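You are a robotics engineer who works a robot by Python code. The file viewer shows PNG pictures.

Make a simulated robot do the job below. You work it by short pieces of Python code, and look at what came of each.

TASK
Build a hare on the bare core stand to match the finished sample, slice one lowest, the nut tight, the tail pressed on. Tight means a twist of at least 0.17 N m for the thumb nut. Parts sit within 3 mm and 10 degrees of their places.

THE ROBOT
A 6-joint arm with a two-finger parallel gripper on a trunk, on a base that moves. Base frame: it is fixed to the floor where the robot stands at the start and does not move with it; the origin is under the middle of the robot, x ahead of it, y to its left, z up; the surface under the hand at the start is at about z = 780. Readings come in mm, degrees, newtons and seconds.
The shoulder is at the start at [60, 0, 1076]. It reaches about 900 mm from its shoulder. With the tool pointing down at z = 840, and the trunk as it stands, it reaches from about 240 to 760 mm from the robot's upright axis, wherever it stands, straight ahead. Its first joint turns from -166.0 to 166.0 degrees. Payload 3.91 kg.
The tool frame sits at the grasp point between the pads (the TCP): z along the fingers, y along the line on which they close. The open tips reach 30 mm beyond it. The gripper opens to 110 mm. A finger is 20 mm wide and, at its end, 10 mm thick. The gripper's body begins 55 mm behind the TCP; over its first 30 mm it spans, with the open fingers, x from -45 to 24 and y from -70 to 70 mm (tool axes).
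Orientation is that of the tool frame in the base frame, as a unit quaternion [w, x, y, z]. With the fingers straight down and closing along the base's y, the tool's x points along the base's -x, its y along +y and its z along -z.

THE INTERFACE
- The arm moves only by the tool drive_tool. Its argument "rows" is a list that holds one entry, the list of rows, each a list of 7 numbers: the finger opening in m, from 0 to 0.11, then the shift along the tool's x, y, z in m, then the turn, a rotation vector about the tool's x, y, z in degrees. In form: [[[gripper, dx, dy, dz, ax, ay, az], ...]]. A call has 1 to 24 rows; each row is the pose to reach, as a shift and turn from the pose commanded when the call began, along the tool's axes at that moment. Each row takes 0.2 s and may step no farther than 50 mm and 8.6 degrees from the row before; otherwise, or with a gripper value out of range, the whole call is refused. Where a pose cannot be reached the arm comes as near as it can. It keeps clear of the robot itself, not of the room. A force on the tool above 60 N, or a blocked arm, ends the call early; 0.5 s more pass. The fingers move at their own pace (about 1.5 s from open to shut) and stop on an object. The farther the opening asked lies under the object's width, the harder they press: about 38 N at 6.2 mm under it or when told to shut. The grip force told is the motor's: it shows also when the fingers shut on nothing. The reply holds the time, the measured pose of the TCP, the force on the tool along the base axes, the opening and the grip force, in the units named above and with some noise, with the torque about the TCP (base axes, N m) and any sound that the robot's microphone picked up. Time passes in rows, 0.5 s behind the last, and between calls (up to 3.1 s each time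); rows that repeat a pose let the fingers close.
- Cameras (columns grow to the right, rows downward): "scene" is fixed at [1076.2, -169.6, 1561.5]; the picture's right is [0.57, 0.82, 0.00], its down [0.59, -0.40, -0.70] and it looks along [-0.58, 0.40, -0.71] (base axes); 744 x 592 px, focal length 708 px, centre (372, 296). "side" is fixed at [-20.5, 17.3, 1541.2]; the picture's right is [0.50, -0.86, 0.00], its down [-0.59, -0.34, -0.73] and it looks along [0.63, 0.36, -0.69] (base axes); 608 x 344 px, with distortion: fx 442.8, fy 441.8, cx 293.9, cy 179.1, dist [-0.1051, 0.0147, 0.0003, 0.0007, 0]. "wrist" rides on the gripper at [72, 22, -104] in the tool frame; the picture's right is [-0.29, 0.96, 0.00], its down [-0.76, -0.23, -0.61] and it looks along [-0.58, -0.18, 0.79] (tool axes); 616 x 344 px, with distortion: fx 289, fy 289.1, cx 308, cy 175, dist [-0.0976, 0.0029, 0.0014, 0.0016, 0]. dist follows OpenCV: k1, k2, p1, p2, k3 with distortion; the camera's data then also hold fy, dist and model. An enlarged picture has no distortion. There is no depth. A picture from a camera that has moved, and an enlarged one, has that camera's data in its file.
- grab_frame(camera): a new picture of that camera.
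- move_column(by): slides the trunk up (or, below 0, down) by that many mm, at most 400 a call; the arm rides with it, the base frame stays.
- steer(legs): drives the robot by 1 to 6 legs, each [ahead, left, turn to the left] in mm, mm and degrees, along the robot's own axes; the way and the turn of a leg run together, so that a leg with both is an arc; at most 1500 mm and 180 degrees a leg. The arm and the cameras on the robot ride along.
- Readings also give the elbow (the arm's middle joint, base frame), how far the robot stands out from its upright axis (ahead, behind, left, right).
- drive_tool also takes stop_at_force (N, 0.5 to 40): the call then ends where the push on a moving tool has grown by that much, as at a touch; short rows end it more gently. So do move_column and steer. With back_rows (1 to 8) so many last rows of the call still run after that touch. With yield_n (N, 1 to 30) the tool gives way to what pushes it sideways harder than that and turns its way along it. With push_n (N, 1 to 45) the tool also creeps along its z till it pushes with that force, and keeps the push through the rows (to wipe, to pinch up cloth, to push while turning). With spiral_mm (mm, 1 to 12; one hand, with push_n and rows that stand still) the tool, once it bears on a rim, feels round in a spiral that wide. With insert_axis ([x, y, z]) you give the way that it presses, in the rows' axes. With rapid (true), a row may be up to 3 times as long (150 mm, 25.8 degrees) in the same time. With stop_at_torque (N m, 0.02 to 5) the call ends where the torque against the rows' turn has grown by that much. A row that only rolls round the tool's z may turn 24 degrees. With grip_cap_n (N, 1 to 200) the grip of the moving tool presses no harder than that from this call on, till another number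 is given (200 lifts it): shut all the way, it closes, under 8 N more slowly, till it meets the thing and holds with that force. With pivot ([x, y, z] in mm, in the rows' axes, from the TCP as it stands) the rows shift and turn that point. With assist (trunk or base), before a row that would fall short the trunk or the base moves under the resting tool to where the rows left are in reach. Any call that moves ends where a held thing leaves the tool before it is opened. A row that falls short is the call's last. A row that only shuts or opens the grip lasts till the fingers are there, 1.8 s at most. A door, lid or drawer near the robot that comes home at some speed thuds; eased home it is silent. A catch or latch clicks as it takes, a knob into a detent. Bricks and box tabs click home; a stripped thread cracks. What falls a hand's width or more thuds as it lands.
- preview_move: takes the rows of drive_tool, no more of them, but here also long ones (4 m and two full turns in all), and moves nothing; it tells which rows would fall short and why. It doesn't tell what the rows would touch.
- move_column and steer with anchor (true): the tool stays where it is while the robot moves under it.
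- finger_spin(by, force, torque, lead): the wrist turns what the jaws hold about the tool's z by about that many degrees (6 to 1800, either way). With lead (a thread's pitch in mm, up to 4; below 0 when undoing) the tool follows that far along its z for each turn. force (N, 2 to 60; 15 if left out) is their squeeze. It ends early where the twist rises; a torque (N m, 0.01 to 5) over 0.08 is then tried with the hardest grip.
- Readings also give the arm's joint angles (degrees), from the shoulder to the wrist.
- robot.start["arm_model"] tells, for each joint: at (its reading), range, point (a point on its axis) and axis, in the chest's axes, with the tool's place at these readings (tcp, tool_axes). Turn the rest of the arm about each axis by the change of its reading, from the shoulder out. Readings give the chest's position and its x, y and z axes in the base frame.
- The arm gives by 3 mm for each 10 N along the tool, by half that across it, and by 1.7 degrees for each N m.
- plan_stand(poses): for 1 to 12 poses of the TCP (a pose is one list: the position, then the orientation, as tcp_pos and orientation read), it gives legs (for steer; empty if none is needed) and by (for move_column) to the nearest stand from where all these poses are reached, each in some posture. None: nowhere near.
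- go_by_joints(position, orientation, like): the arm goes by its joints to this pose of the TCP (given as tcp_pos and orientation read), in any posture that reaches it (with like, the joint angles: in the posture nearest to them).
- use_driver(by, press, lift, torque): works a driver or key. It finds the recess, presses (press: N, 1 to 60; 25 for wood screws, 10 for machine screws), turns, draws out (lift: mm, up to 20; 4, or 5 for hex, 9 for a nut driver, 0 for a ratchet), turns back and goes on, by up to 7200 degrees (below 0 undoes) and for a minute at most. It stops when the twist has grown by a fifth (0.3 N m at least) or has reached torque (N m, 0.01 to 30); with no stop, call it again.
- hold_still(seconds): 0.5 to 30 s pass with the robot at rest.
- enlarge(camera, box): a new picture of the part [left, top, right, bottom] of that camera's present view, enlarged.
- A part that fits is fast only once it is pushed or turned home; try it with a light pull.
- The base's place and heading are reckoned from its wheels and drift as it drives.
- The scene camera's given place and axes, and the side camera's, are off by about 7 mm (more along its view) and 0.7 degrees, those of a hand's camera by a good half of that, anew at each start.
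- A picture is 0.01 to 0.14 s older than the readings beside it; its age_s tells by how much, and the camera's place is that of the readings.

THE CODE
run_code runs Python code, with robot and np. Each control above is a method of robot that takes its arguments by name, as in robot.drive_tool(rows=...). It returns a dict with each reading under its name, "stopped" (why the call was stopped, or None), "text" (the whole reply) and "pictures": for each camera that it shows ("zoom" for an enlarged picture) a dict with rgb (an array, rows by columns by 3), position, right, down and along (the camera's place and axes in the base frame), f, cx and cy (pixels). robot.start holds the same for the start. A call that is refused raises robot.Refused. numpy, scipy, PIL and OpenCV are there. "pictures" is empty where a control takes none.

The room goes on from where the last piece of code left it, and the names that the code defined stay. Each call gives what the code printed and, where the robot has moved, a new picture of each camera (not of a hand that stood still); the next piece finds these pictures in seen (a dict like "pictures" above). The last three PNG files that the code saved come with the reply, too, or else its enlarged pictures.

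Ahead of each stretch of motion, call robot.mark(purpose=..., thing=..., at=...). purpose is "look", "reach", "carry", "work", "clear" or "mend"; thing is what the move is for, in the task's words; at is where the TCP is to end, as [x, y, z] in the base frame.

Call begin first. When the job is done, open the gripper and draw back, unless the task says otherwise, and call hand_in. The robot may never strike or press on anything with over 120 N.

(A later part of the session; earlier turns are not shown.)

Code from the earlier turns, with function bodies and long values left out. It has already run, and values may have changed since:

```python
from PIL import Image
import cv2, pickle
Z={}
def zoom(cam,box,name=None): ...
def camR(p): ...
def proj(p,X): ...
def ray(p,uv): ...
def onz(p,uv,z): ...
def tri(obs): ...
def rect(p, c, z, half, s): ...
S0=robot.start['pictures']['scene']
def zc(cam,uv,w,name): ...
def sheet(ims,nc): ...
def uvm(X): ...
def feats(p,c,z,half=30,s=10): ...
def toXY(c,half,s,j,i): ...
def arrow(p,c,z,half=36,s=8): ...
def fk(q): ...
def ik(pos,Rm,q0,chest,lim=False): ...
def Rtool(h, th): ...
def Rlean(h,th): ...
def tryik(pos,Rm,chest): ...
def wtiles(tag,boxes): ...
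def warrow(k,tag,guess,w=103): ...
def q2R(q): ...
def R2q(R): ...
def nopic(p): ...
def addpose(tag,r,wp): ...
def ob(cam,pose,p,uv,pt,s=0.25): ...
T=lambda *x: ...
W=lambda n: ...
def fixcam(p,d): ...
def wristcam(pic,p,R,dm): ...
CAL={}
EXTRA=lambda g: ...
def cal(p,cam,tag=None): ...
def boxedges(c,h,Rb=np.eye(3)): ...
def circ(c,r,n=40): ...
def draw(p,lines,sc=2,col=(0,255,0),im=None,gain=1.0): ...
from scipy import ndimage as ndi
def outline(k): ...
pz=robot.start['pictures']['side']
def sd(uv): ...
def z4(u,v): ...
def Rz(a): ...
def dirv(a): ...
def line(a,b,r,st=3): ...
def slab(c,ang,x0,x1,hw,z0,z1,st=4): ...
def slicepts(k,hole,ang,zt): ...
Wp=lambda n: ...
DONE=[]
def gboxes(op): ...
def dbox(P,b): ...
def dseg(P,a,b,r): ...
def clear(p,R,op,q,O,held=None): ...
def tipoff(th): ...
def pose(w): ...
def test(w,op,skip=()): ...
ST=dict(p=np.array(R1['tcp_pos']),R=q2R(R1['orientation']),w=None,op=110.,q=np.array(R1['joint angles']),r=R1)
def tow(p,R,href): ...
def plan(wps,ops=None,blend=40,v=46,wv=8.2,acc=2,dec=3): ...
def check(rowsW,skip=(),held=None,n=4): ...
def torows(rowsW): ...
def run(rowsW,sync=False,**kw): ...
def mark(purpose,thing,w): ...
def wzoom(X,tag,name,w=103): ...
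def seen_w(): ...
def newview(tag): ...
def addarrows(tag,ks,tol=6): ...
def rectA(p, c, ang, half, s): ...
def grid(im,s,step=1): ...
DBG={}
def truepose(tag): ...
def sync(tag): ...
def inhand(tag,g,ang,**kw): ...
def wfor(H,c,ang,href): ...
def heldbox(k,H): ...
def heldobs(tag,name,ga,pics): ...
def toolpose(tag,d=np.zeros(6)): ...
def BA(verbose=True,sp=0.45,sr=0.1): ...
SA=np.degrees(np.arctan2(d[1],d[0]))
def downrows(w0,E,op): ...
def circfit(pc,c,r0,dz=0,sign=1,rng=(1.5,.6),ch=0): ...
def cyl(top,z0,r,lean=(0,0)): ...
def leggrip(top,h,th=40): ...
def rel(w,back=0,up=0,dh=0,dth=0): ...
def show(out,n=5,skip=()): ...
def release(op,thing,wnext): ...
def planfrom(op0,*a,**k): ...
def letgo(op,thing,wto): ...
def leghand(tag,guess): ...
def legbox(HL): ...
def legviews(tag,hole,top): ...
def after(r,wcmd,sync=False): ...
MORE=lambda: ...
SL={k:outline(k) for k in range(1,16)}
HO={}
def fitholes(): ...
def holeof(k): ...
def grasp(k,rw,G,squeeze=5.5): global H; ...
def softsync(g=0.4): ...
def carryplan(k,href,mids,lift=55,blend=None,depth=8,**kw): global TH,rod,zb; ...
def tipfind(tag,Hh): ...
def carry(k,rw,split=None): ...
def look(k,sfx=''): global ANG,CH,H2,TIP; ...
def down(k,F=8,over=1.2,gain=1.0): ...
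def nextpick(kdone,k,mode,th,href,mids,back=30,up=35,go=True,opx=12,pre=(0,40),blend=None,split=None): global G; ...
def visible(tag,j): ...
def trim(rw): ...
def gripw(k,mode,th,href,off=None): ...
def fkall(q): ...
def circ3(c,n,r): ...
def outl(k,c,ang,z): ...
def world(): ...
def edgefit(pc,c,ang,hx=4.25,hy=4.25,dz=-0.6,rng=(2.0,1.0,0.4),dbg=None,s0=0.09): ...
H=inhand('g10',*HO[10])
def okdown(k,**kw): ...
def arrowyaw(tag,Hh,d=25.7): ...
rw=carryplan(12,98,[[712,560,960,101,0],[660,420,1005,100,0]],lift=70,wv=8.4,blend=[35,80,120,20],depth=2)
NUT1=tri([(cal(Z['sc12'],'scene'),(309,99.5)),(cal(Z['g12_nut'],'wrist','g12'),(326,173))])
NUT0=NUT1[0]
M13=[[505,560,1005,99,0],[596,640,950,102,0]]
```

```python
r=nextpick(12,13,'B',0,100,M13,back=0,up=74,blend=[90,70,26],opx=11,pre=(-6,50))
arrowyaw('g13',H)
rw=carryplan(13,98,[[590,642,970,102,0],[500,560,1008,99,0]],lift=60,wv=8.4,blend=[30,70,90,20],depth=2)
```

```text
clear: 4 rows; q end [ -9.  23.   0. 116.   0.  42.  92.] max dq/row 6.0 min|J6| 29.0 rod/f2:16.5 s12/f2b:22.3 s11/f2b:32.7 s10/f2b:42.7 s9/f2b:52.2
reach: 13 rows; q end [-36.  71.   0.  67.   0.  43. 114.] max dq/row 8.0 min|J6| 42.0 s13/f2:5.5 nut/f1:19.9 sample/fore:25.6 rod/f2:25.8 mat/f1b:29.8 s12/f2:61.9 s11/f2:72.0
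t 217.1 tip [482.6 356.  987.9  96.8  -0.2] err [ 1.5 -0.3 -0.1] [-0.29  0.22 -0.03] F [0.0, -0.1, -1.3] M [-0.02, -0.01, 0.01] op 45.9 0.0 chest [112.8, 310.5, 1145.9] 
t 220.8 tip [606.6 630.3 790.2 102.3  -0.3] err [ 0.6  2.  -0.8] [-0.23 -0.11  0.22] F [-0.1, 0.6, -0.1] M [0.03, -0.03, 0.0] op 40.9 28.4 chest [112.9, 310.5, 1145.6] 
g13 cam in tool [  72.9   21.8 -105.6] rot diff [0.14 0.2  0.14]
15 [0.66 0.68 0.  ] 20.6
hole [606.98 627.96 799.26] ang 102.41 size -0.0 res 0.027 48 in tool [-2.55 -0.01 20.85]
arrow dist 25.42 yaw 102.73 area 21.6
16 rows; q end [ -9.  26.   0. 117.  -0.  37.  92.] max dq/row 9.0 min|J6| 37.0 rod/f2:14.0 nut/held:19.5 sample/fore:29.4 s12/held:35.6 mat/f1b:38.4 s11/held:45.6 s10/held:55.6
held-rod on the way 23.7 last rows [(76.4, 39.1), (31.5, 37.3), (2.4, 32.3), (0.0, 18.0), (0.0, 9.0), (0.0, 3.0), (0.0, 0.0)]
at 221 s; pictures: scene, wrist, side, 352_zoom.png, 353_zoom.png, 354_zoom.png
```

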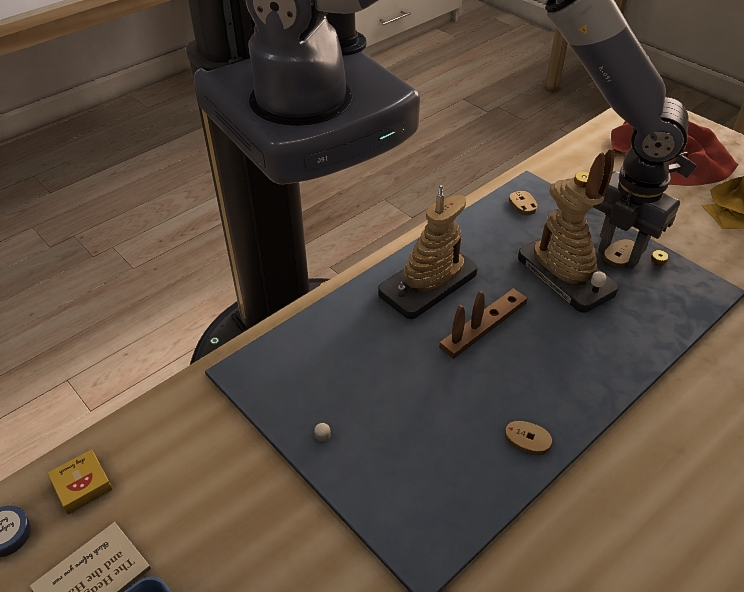

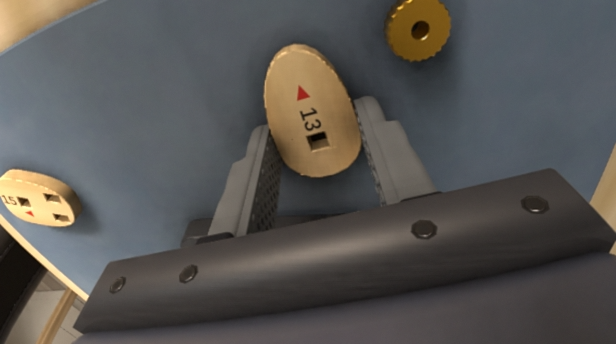

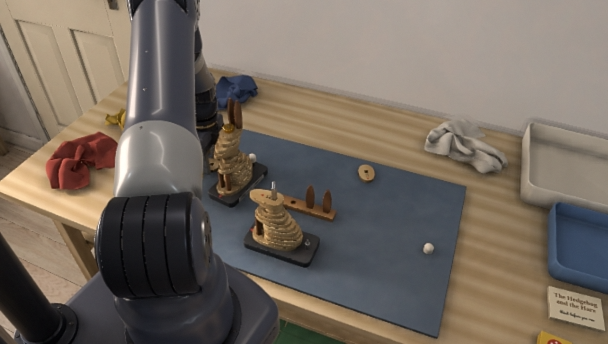

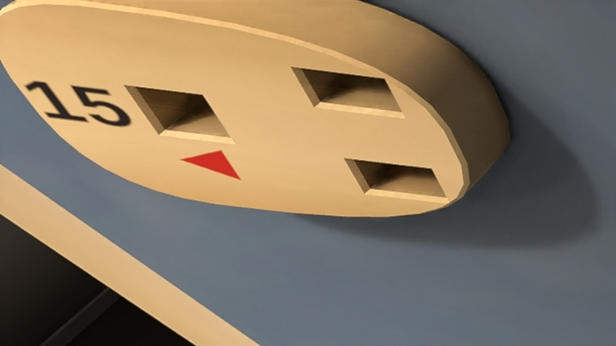

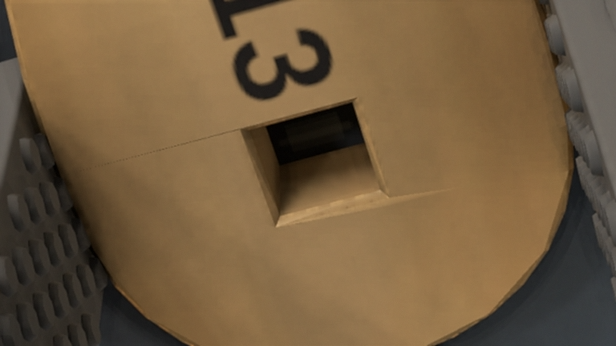

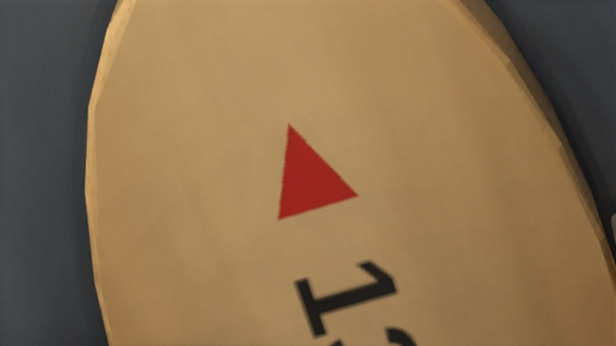

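```python
wzoom(NUT0,'g13','g13_nut')
carry(13,rw); r=okdown(13,over=1.3,gain=0.75)
Image.fromarray(Z['g13_nut']['rgb']).save('o2.png')
```

```text
t 224.3 tip [480.  355.8 963.7  97.3   0.1] err [-0.4 -0.8 -0.1] [ 0.23  0.11 -0.12] F [1.1, -0.5, -0.3] M [-0.01, -0.01, 0.0] op 41.0 22.7 chest [112.9, 310.0, 1146.1] 
t13 cam in tool [  73.5   20.5 -104.7] rot diff [-0.18  0.16 -0.05]
14 [0.49 0.2  0.  ] 20.6
hole [480.02 353.61 972.64] ang 97.54 size -0.01 res 0.017 53 in tool [-2.51 -0.   20.85]
tip [481.04 354.28 970.9 ] score 51 seen 1.00 tip-hole [ 1.02  0.67 -1.74]
9 rows; q end [ -9.  33.   0. 117.  -0.  30.  91.] max dq/row 2.0 min|J6| 30.0 rod/f2:11.5 s12/f2b:27.8 s11/f2b:37.9 s10/f2b:47.9 s9/f2b:57.8
t 226.8 tip [481.  356.1 927.1  97.9   0.1] err [-0.3 -1.  -0. ] [ 0.24 -0.05  0.03] F [1.8, 1.0, 2.6] M [-0.03, -0.02, 0.0] op 41.0 22.8 chest [112.9, 310.1, 1146.2] 
slice top [481.3 353.7 936.2] wanted 937.3
at 227 s; pictures: scene, wrist, side, o1.png, o2.png
```

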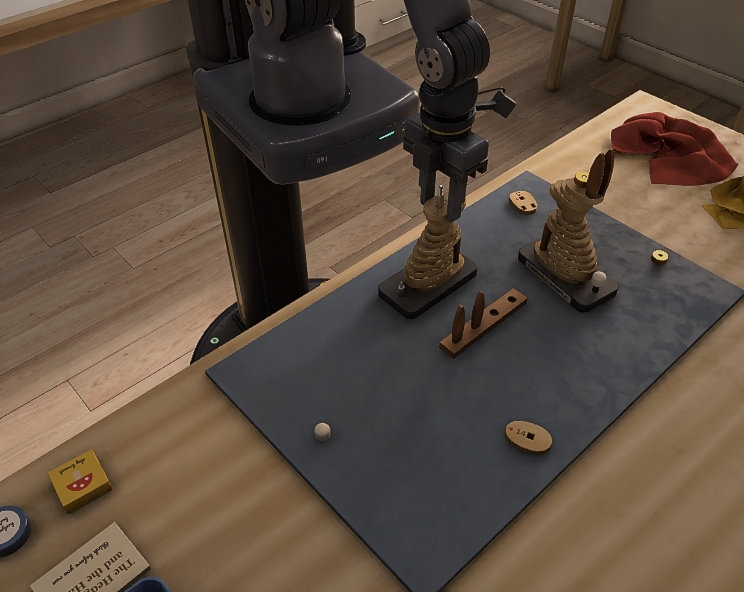

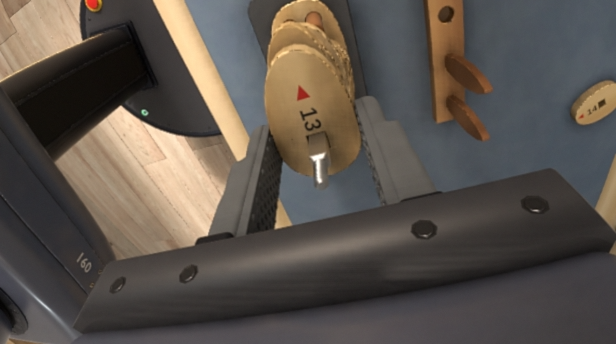

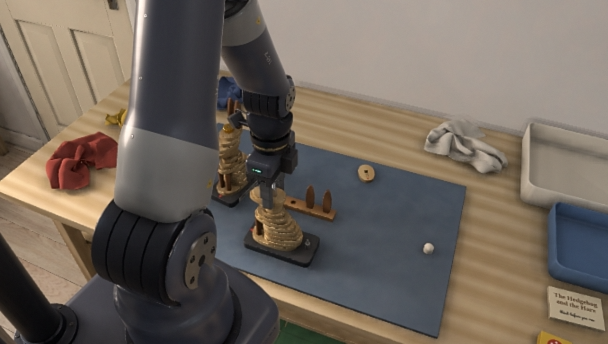

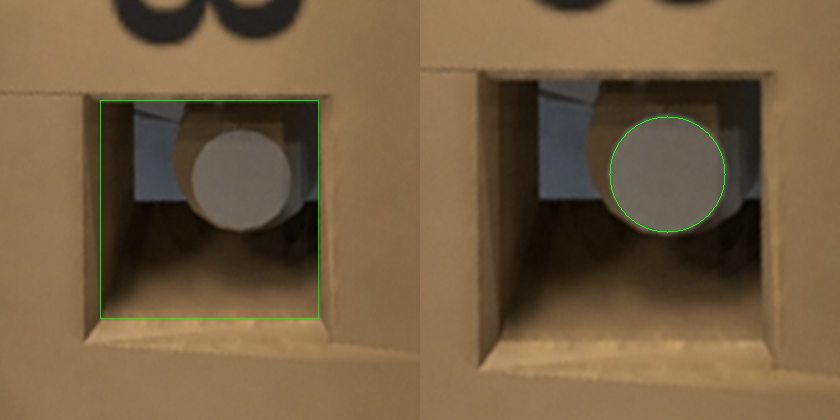

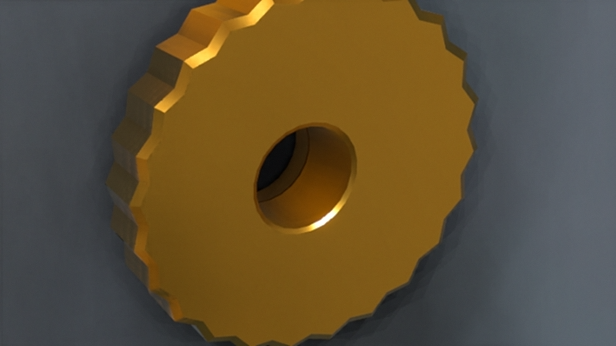

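```python
M14=[[620,320,965,150,0]]
nextpick(13,14,'B',0,210,M14,back=0,up=66,go=False)
```

```text
clear: 4 rows; q end [ -9.  22.   0. 116.  -0.  43.  91.] max dq/row 5.0 min|J6| 31.0 rod/f2:19.3 s13/f2b:24.6 s12/f2b:34.9 s11/f2b:45.4 s10/f2b:55.4
reach: 17 rows; q end [  3.  79.   0.  46.  -0.  55. -33.] max dq/row 9.0 min|J6| 43.0 s14/f2:6.0 rod/f2:16.5 mat/f1b:29.8 s13/f2:45.0 s12/f2:55.4 s11/f2:65.8 earB/f2:69.6
at 227 s; pictures: none, as the robot has not moved
```

```python
M14=[[620,320,975,150,0]]
r=nextpick(13,14,'B',0,210,M14,back=0,up=68)
arrowyaw('g14',H)
rw=carryplan(14,98,[[660,305,985,160,0]],lift=45,wv=8.4,blend=[30,150,20],depth=2)
```

```text
clear: 4 rows; q end [ -9.  22.   0. 115.  -0.  43.  91.] max dq/row 5.0 min|J6| 31.0 rod/f2:19.3 s13/f2b:24.8 s12/f2b:35.1 s11/f2b:45.5 s10/f2b:55.5
reach: 17 rows; q end [  3.  79.   0.  46.  -0.  55. -33.] max dq/row 9.0 min|J6| 43.0 s14/f2:6.0 rod/f2:20.1 mat/f1b:29.8 s13/f2:50.1 s12/f2:60.5 s11/f2:70.9 earB/f2:75.9
t 228.3 tip [479.5 355.8 994.4  97.9   0.1] err [-1.7 -1.3 -0.6] [ 0.24 -0.05  0.03] F [0.5, -0.5, -1.1] M [0.03, 0.01, -0.03] op 51.8 0.0 chest [112.9, 309.9, 1146.1] 
t 234.0 tip [778.2 275.7 791.1 210.4  -0. ] err [-1.  -0.9  0.1] [0.11 0.03 0.12] F [-0.3, 0.4, 0.2] M [0.0, -0.03, 0.02] op 38.6 22.7 chest [113.2, 309.6, 1145.3] 
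g14 cam in tool [  71.9   23.5 -104.6] rot diff [-0.08  0.1  -0.03]
hole [780.02 276.8  799.26] ang -148.41 size 0.14 res 0.059 46 in tool [-1.98 -0.19 21.65]
arrow dist 25.71 yaw -149.61 area 22.0
20 rows; q end [ -9.  26.   0. 117.   0.  37.  91.] max dq/row 10.0 min|J6| 37.0 rod/f2:13.3 s13/held:25.6 s12/held:35.6 mat/f1b:38.6 s11/held:45.6 s10/held:55.6 s9/held:65.6
held-rod on the way 23.8 last rows [(41.4, 32.5), (17.3, 34.6), (1.3, 32.4), (0.0, 18.0), (0.0, 9.0), (0.0, 3.0), (0.0, 0.0)]
at 234 s; pictures: scene, wrist, side, 366_zoom.png, 367_zoom.png
```

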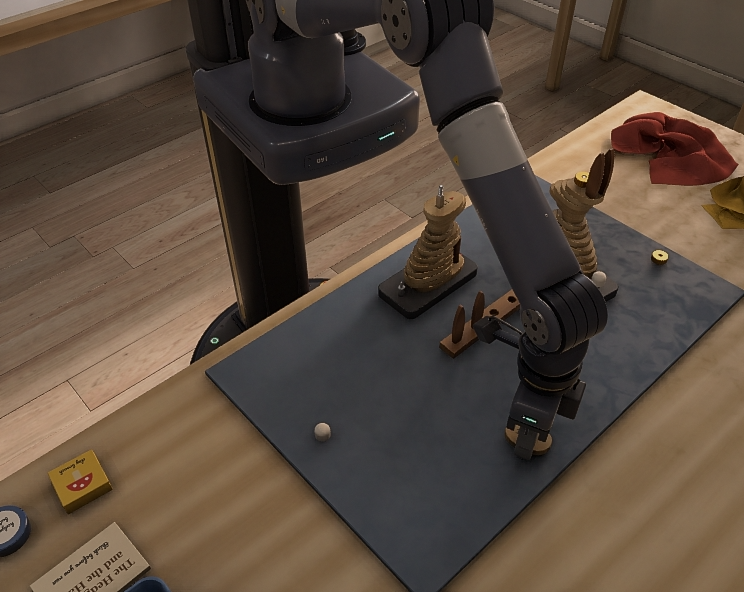

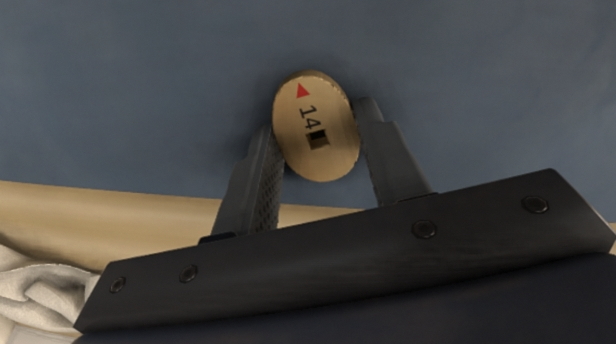

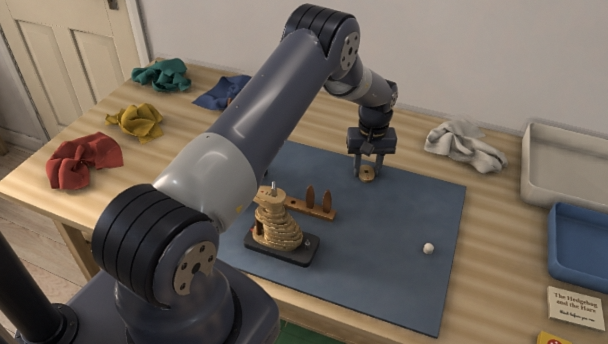

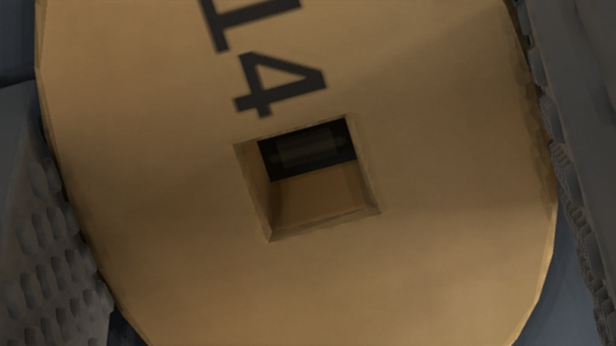

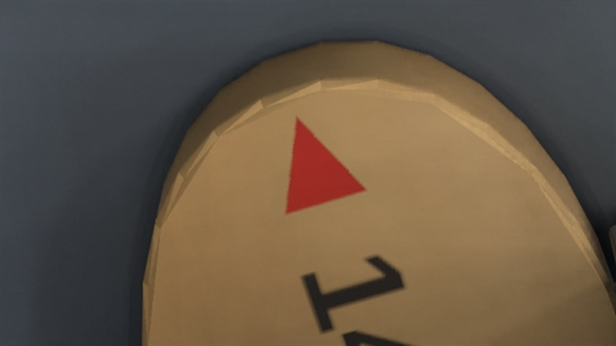

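```python
rw[-7:,0]+=0.6; rw[-7:,1]+=0.3
carry(14,rw)
P,R=truepose('t14'); ANG=np.degrees(np.arctan2(*(R@H['R'][:,0])[[1,0]])); print(ANG)
r=okdown(14,over=1.5,gain=0.75)
```

```text
t 238.5 tip [481.6 357.  964.8  98.   -0.2] err [0.4 0.7 0.3] [-0.19  0.15 -0.01] F [0.5, -0.5, -0.4] M [-0.02, 0.0, 0.04] op 38.6 22.6 chest [114.0, 310.6, 1145.6] 
t14 cam in tool [  74.7   20.6 -104.7] rot diff [-0.07  0.06  0.05]
hole [481.39 355.55 973.02] ang 98.0 size 0.03 res 0.017 55 in tool [-1.8  -0.05 21.65]
tip [480.65 354.18 970.9 ] score 49 seen 1.00 tip-hole [-0.74 -1.37 -2.12]
97.92751457328039
8 rows; q end [ -9.  31.   0. 117.   0.  32.  91.] max dq/row 2.0 min|J6| 32.0 rod/f2:11.3 s13/f1b:28.0 s12/f2b:38.0 s11/f2b:48.1 s10/f2b:58.1
t 240.6 tip [479.3 356.3 937.   98.   -0.2] err [-1.4  0.9 -0.3] [-0.27  0.06 -0.04] F [0.7, -3.2, 1.2] M [-0.15, -0.07, -0.03] op 38.6 22.2 chest [114.1, 310.3, 1145.6] 
slice top [479.5 354.4 945.4] wanted 947.3
at 241 s; pictures: scene, wrist, side, o1.png
```

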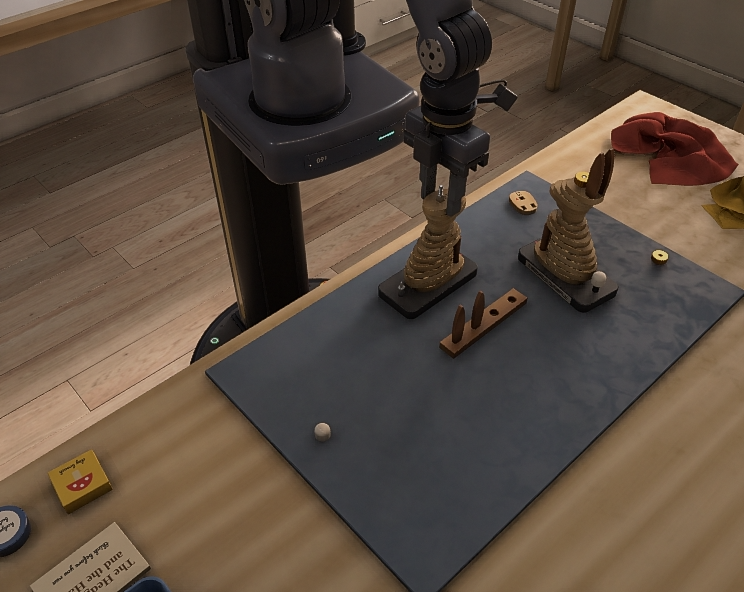

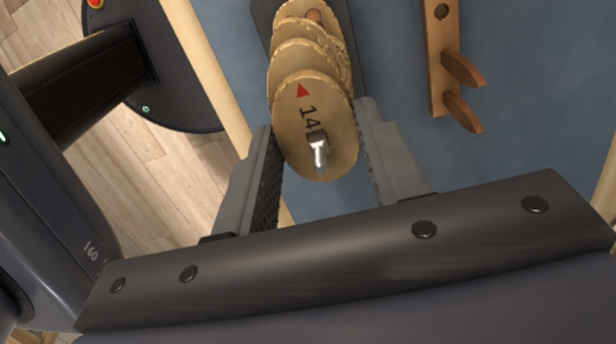

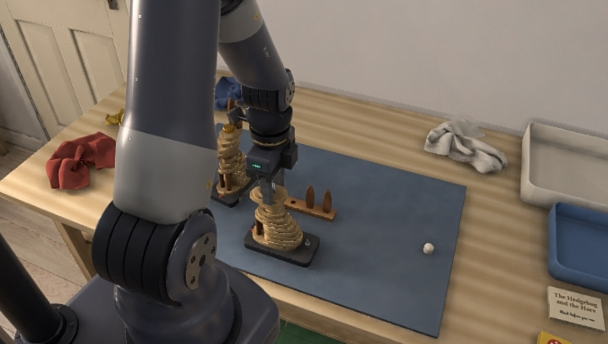

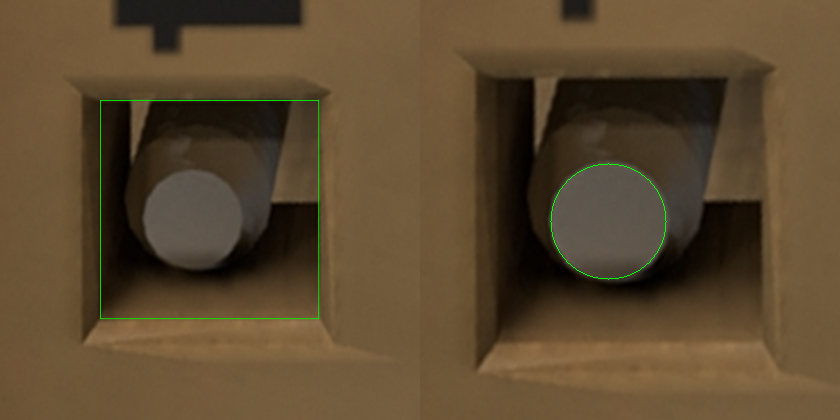

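```python
BA(0); zt=CAL['zt'][0]; rod=Wp('rod'); zb=Wp('sarrow')[2]; print(rod,zb,zt)
ims=[]
c0=np.r_[CAL[('A',15)],zt]-Rz(165)@[-0.7,9.4,0]; print(c0,HO[15])
for n,cam,tag in (('sd15','side',None),('sc15','scene',None),('g13_15','wrist','g13')):
    pc=cal(Z[n],cam,tag); print(n,edgefit(pc,c0,165,rng=(1.0,.6,.3)))
    ims.append(grid(rectA(pc,c0+Rz(165)@[-14,0,0],165,25,12),12,1))
Image.fromarray(sheet(ims,3)).save('o1.png')
```

```text
rms 0.148 worst [('side', 'w1', ('T', (-10, 55, 30)), 0.97), ('wrist', 'w2', ('W', 'earB'), 0.41), ('side', 'w1', ('S', (1, -2)), 0.39), ('side', 'w1', ('S', (1, -1)), 0.36)]
[480.74689728 354.07544838 970.85360121] 807.180767655204 799.1560505583594
[411.22454352 600.32273279 799.15605056] (array([411.39121431, 600.69458061, 799.26296102]), np.float64(164.62045588718658))
sd15 (array([411.26182093, 600.26056691, 799.15605056]), np.float64(164.66325668749292), np.float64(-0.01), 0.071, 49)
sc15 (array([411.7810803 , 600.13064819, 799.15605056]), np.float64(164.38013071846575), np.float64(-0.07), 0.027, 60)
g13_15 (array([411.83681573, 600.53368007, 799.15605056]), np.float64(164.72497202805684), np.float64(-0.09), 0.018, 60)
at 241 s; pictures: o1.png
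```

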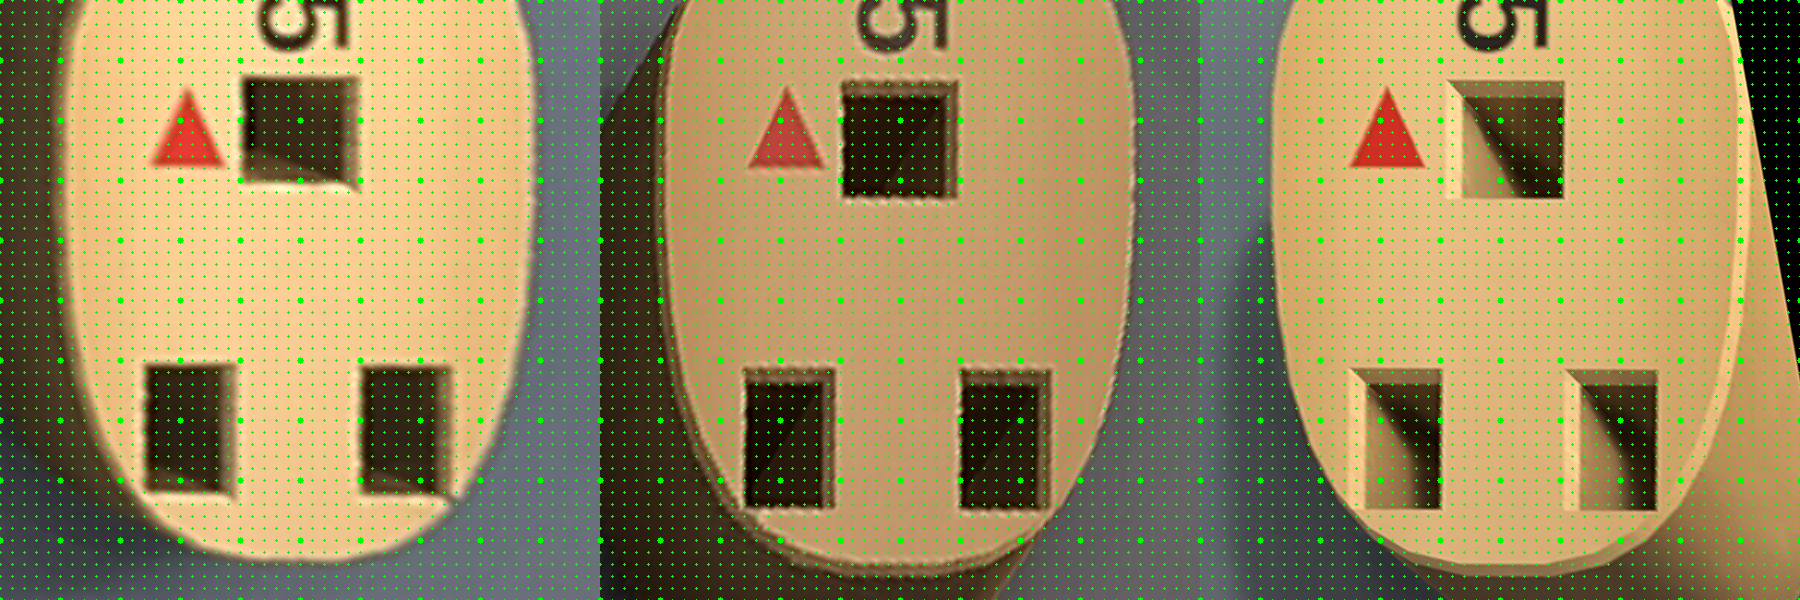

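```python
HO[15]=(np.array([411.5,600.3,zt]),164.8)
M15=[[440,480,985,125,12]]
nextpick(14,15,'B',15,165,M15,back=0,up=58,go=False)
```

```text
clear: 4 rows; q end [ -9.  21.   0. 116.   0.  43.  91.] max dq/row 4.0 min|J6| 33.0 rod/f2:19.0 s14/f2b:24.3 s13/f2b:34.0 s12/f2b:44.3 s11/f2b:54.7
reach: 12 rows; q end [-43.  62.   0.  96.  25.  32.  36.] max dq/row 6.0 min|J6| 32.0 s15/f1:6.0 mat/f1b:28.3 rod/f1:32.2 s14/f1:46.1 sample/wrist:50.7 s13/f1:54.9 s12/f1:64.2
at 241 s; pictures: none, as the robot has not moved
```

```python
r=nextpick(14,15,'B',15,165,M15,back=0,up=58)
rw=carryplan(15,98,[[430,510,1000,135,15]],lift=55,wv=8.4,blend=[30,120,20],depth=5)
zc('scene',proj(cal(S0,'scene'),[481,354,930]),124,'g15_sc')
```

```text
clear: 4 rows; q end [ -9.  21.   0. 116.   0.  43.  91.] max dq/row 4.0 min|J6| 33.0 rod/f2:19.0 s14/f2b:24.3 s13/f2b:34.0 s12/f2b:44.3 s11/f2b:54.7
reach: 12 rows; q end [-43.  62.   0.  96.  25.  32.  36.] max dq/row 6.0 min|J6| 32.0 s15/f1:6.0 mat/f1b:28.3 rod/f1:32.2 s14/f1:46.1 sample/wrist:50.7 s13/f1:54.9 s12/f1:64.2
t 242.5 tip [481.5 355.2 994.6  97.9  -0. ] err [ 0.7 -0.1 -0.7] [-0.01 -0.16 -0.13] F [0.4, 0.7, -0.2] M [0.0, 0.01, 0.01] op 49.7 0.1 chest [113.9, 310.6, 1145.6] 
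t 246.6 tip [415.7 600.  791.5 164.7  15. ] err [-0.7  1.   0.5] [ 0.06 -0.06 -0.11] F [0.3, -0.2, -0.5] M [-0.04, -0.04, -0.04] op 38.7 29.8 chest [112.9, 311.0, 1146.2] 
g15 cam in tool [  71.9   20.9 -104.6] rot diff [-0.11  0.1   0.  ]
hole [410.65 601.31 799.16] ang 164.39 size 0.03 res 0.034 47 in tool [-2.98 -0.01 23.73]
15 rows; q end [  2.  27.   0. 116.  22.  42.  62.] max dq/row 7.0 min|J6| 33.0 rod/f2:14.4 s14/held:18.6 s13/held:28.6 mat/f1b:37.2 s12/held:38.6 s11/held:48.6 sample/wrist:53.8
held-rod on the way 26.5 last rows [(61.5, 34.6), (25.3, 35.4), (1.5, 32.1), (0.0, 18.0), (0.0, 9.0), (0.0, 3.0), (0.0, 0.0)]
at 247 s; pictures: scene, wrist, side, 377_zoom.png, 378_zoom.png
```

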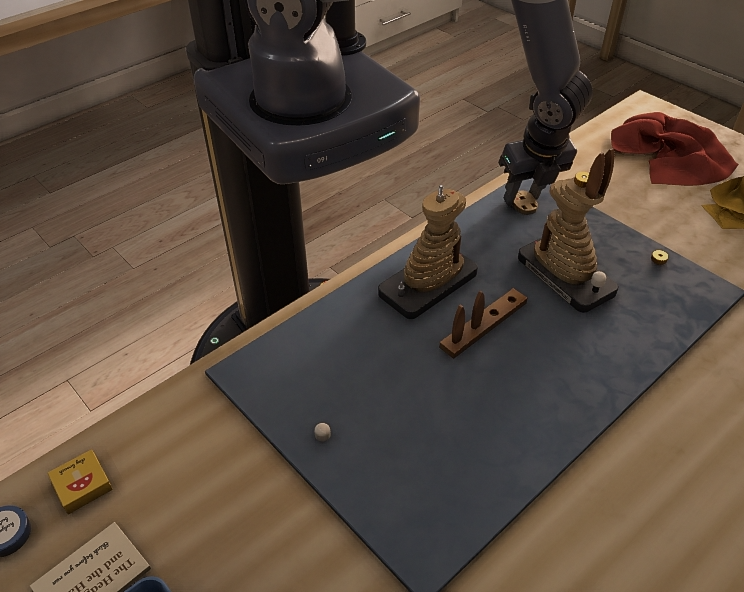

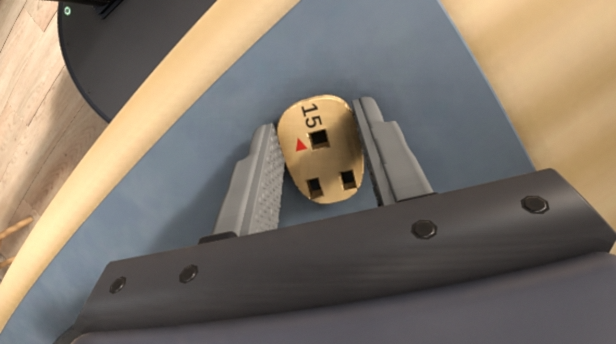

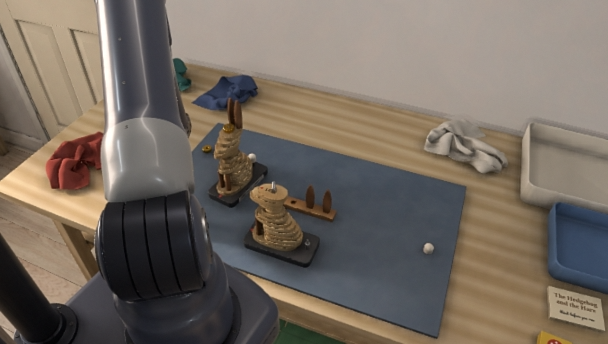

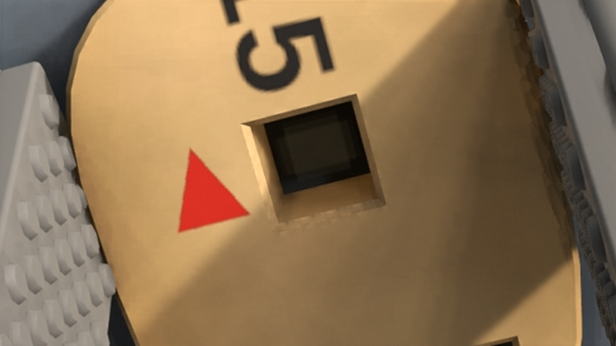

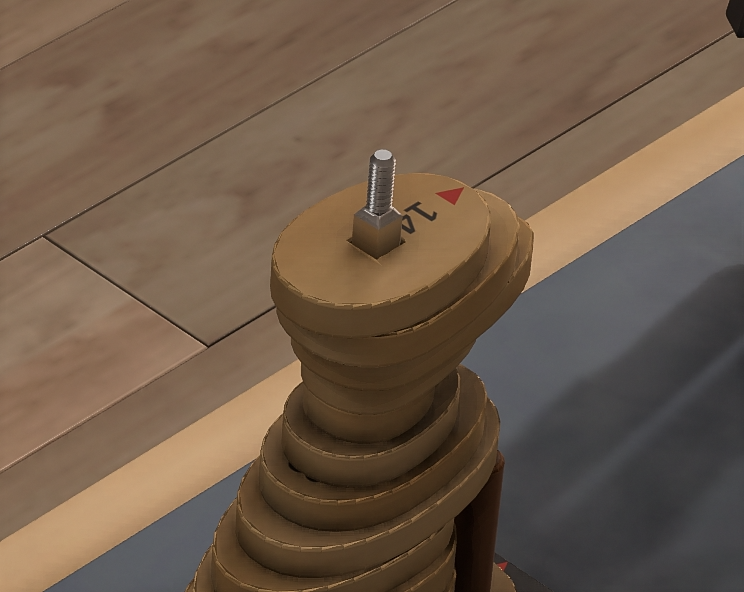

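```python
print('rod tip predicted',proj(cal(Z['g15_sc'],'scene'),rod),'seen (383,155)')
pc=cal(Z['g15_sc'],'scene'); a=arrow(pc,np.r_[rod[:2]+25.6*dirv(SA)[:2],zb+140],zb+140,half=14); print(Rz(SA).T@(a[0]-rod))
carry(15,rw); r=okdown(15,over=2.0,gain=0.75)
```

```text
rod tip predicted [382.52589008 154.58214497] seen (383,155)
[ 24.6016299   -0.65318625 -23.67283356]
t 250.0 tip [482.2 348.9 968.6  98.4  15.2] err [ 0.8 -0.2  0.6] [0.22 0.14 0.11] F [0.4, -0.7, -0.7] M [0.02, 0.02, -0.02] op 38.7 29.3 chest [111.7, 310.1, 1145.9] 
t15 cam in tool [  73.    20.7 -103.9] rot diff [-0.01  0.   -0.05]
hole [481.08 353.74 976.25] ang 98.05 size 0.0 res 0.009 58 in tool [-3.3  -0.03 23.64]
tip [481.79 354.13 970.85] score 19 seen 1.00 tip-hole [ 0.71  0.4  -5.4 ]
7 rows; q end [  2.  31.   0. 116.  24.  38.  60.] max dq/row 1.0 min|J6| 38.0 rod/f2:10.7 s14/f1b:26.3 s13/f1b:36.3 s12/f2b:46.4 s11/f2b:56.6
t 251.8 tip [481.6 349.7 948.   98.4  15. ] err [-0.3  0.5  1.1] [-0.03  0.2   0.21] F [-1.7, -1.5, 1.1] M [-0.02, 0.01, -0.03] op 38.7 29.8 chest [111.5, 310.0, 1146.0] 
slice top [480.9 354.5 955.9] wanted 957.2
at 252 s; pictures: scene, wrist, side, o1.png
```

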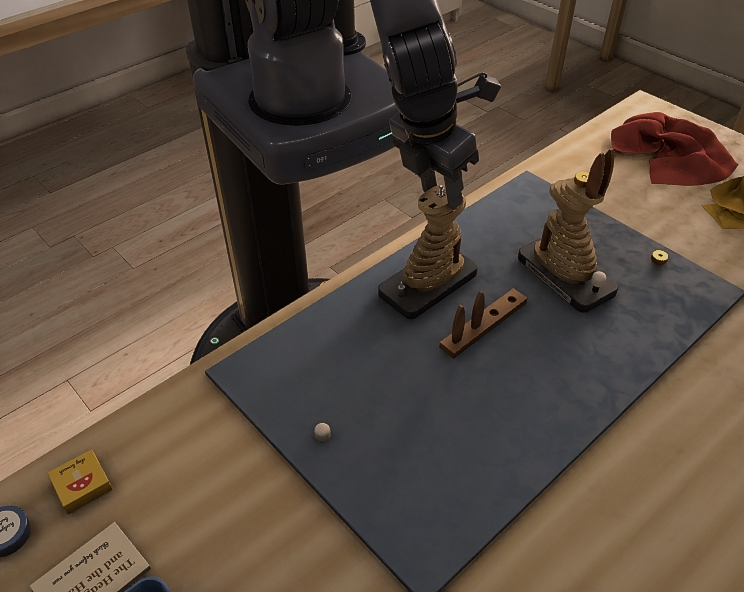

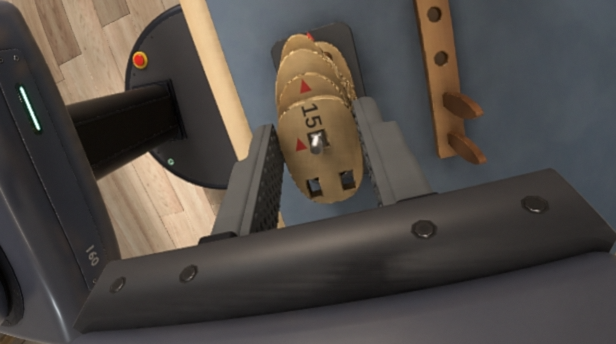

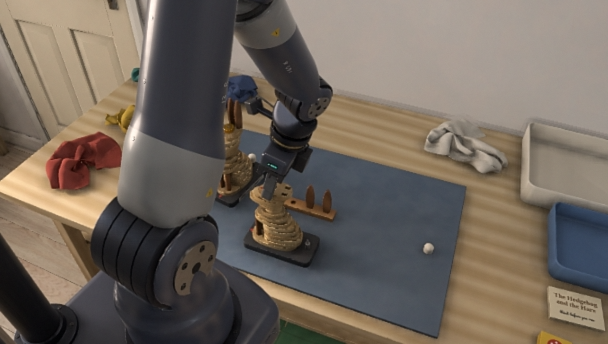

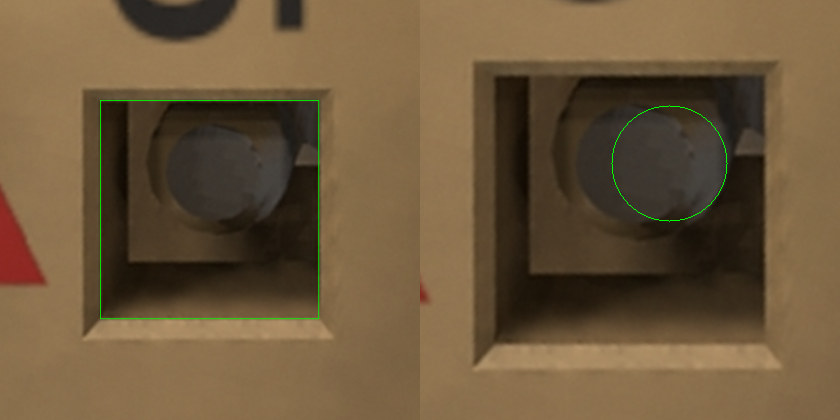

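```python
if 15 not in DONE: DONE.append(15)
NUT,e=tri([(cal(Z['sc12'],'scene'),(309,99.5)),(cal(Z['g12_nut'],'wrist','g12'),(326,173)),(cal(Z['g13_nut'],'wrist','g13'),(305,179))]); print(NUT,e)
L=[circ(NUT,12),circ(NUT,3.2),circ(NUT-[0,0,9],12),circ([*NUT[:2],zt-10],8)]
im=draw(cal(Z['sc12'],'scene'),L,sc=5,gain=1.8); Image.fromarray(im[250:900,1150:1950]).save('o1.png')
Image.fromarray(draw(cal(Z['g13_nut'],'wrist','g13'),L,sc=2,gain=1.3)).save('o2.png')
# thread, unrolled in a vertical plane facing the scene camera
pc=cal(Z['rod_top'],'scene'); v=pc['position']-rod; v[2]=0; v/=np.linalg.norm(v); u=np.cross([0,0,1],v)
s=30; a,b=np.meshgrid(np.arange(-6,6,1/s),np.arange(2,-20,-1/s)); X=rod+a[...,None]*u+b[...,None]*np.array([0,0,1.])+v*np.sqrt(np.maximum(2.9**2-a**2,0))[...,None]
uv=proj(pc,X).astype(np.float32); im=cv2.remap(np.ascontiguousarray(pc['rgb']),uv[...,0],uv[...,1],cv2.INTER_CUBIC)
for t in range(0,21): cv2.line(im,(0,int((2+t)*s)),(15,int((2+t)*s)),(0,255,0),1)
Image.fromarray(im).save('o3.png')
g=im[int(4.5*s):int(15*s),int(3.8*s):int(8.2*s),1].astype(float); g-=ndi.uniform_filter1d(g,45,axis=0); F=(abs(np.fft.rfft(g*np.hanning(len(g))[:,None],4096,axis=0))**2).sum(1); f=np.fft.rfftfreq(4096,1/s); m=(f>.5)&(f<2); print('pitch',1/f[m][F[m].argmax()])
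```

```text
[648.78011771 676.47482439 802.96044687] [0.1804906710814611, 0.17184385522850365, 0.3032465107966862]
pitch 1.003921568627451
at 252 s; pictures: o1.png, o2.png, o3.png
```

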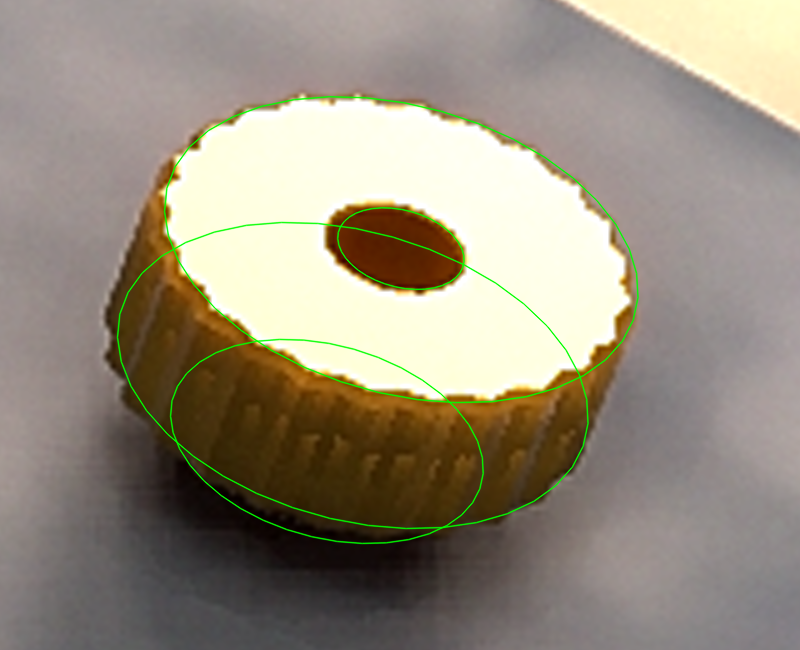

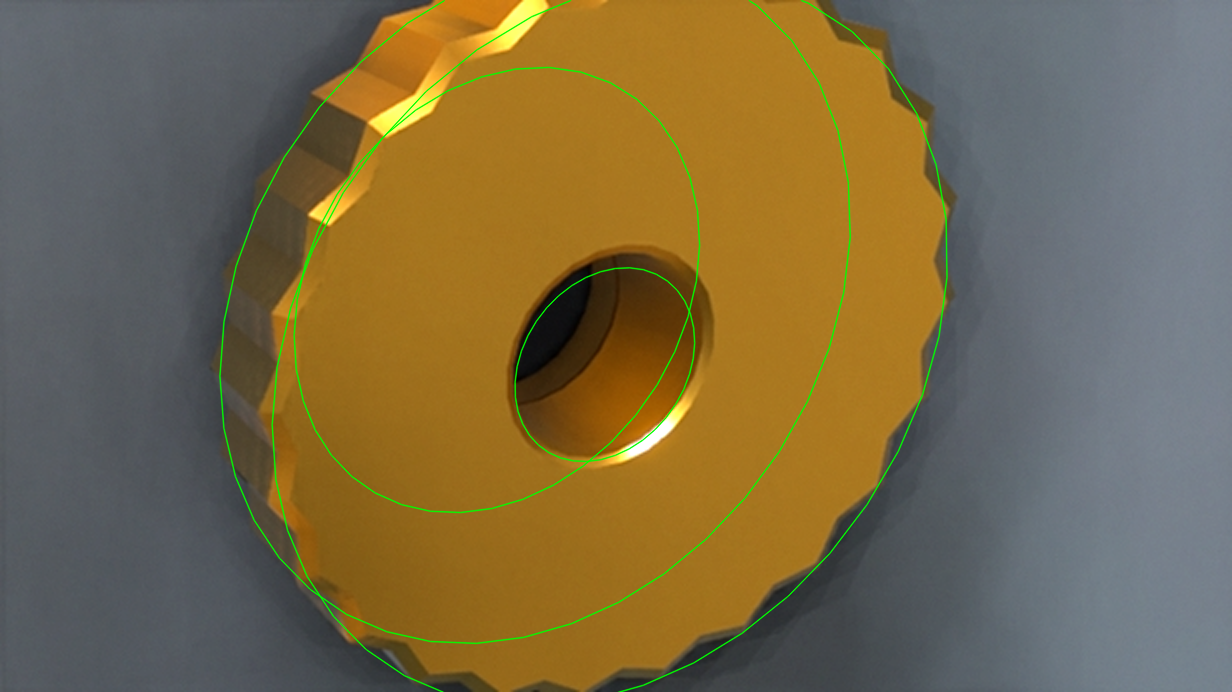

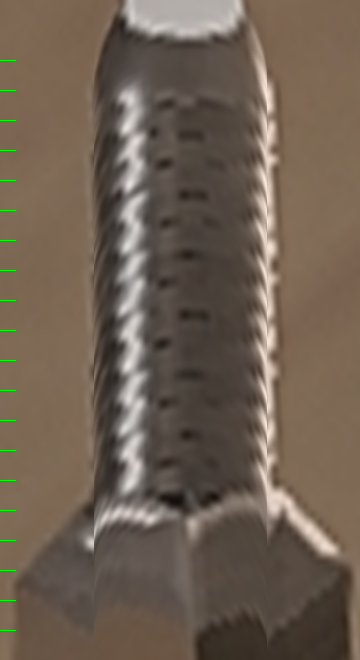

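```python
NUT0=NUT.copy()
GN=np.array([*NUT[:2],NUT[2]-10.0,215,0])
w0=ST['w'].copy(); c1=rel(w0,0,48); op=SL[15]['w']+10
sv=dict(ST); check(planfrom(op,[c1],[op]),n=4); ST.update(w=c1,op=op)
WN=[[490,560,1010,150,0],[620,670,930,205,0],rel(GN,0,45),GN]
rw=plan(WN,[36]*4,blend=[90,80,26],acc=1,dec=3.5); check(rw,n=6); ST.update(sv)
```

```text
3 rows; q end [  2.  23.   0. 115.  20.  47.  65.] max dq/row 4.0 min|J6| 39.0 s15/f2:0.5 s14/f2:7.4 rod/f2:14.5 s13/f2:17.4
18 rows; q end [-38.  78.   0.  49.   0.  54.   3.] max dq/row 8.0 min|J6| 47.0 mat/f1:3.8 nut/f1:6.0 rod/f2:32.3 sample/rail:35.0 s15/f2:38.6 s14/f2:48.5
at 252 s; pictures: none, as the robot has not moved
```

```python
letgo(op,'slice fifteen',c1); softsync()
newview('r15'); zc('scene',proj(cal(S0,'scene'),[481,354,950]),124,'r15_sc'); zc('side',proj(cal(pz,'side'),[481,354,950]),101,'r15_sd')
P,R=truepose('r15'); wzoom(np.r_[rod[:2]-12*dirv(SA)[:2],956],'r15','r15_w')
rw=plan(WN,[36]*4,blend=[90,80,26],acc=1,dec=3.5)
mark('reach','thumb nut',GN); r=run(np.r_[rw,[[*GN,18.5]]])
newview('gn'); wzoom(NUT,'gn','gn_t'); zc('scene',(660,255),124,'gn_sc')
Image.fromarray(Z['r15_w']['rgb']).save('o1.png'); Image.fromarray(Z['gn_t']['rgb']).save('o2.png'); Image.fromarray(Z['gn_sc']['rgb']).save('o3.png')
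```

```text
t 253.0 tip [482.  348.8 995.3  98.4  15.1] err [ 0.  -0.5  0.4] [0.06 0.13 0.2 ] F [-0.2, -0.2, 0.3] M [0.02, -0.01, 0.03] op 49.7 0.2 chest [111.5, 310.2, 1145.9] 
r15 cam in tool [  73.5   21.3 -104.4] rot diff [ 0.02 -0.05  0.05]
t 258.6 tip [649.1 676.8 792.8 214.7   0.2] err [ 0.3  0.3 -0.1] [-0.07  0.22 -0.34] F [0.0, -0.3, 0.3] M [0.01, 0.01, 0.01] op 23.1 29.0 chest [113.6, 311.4, 1146.3] 
gn cam in tool [  71.1   22.7 -105.6] rot diff [-0.02  0.04  0.01]
at 259 s; pictures: scene, wrist, side, o1.png, o2.png, o3.png
```

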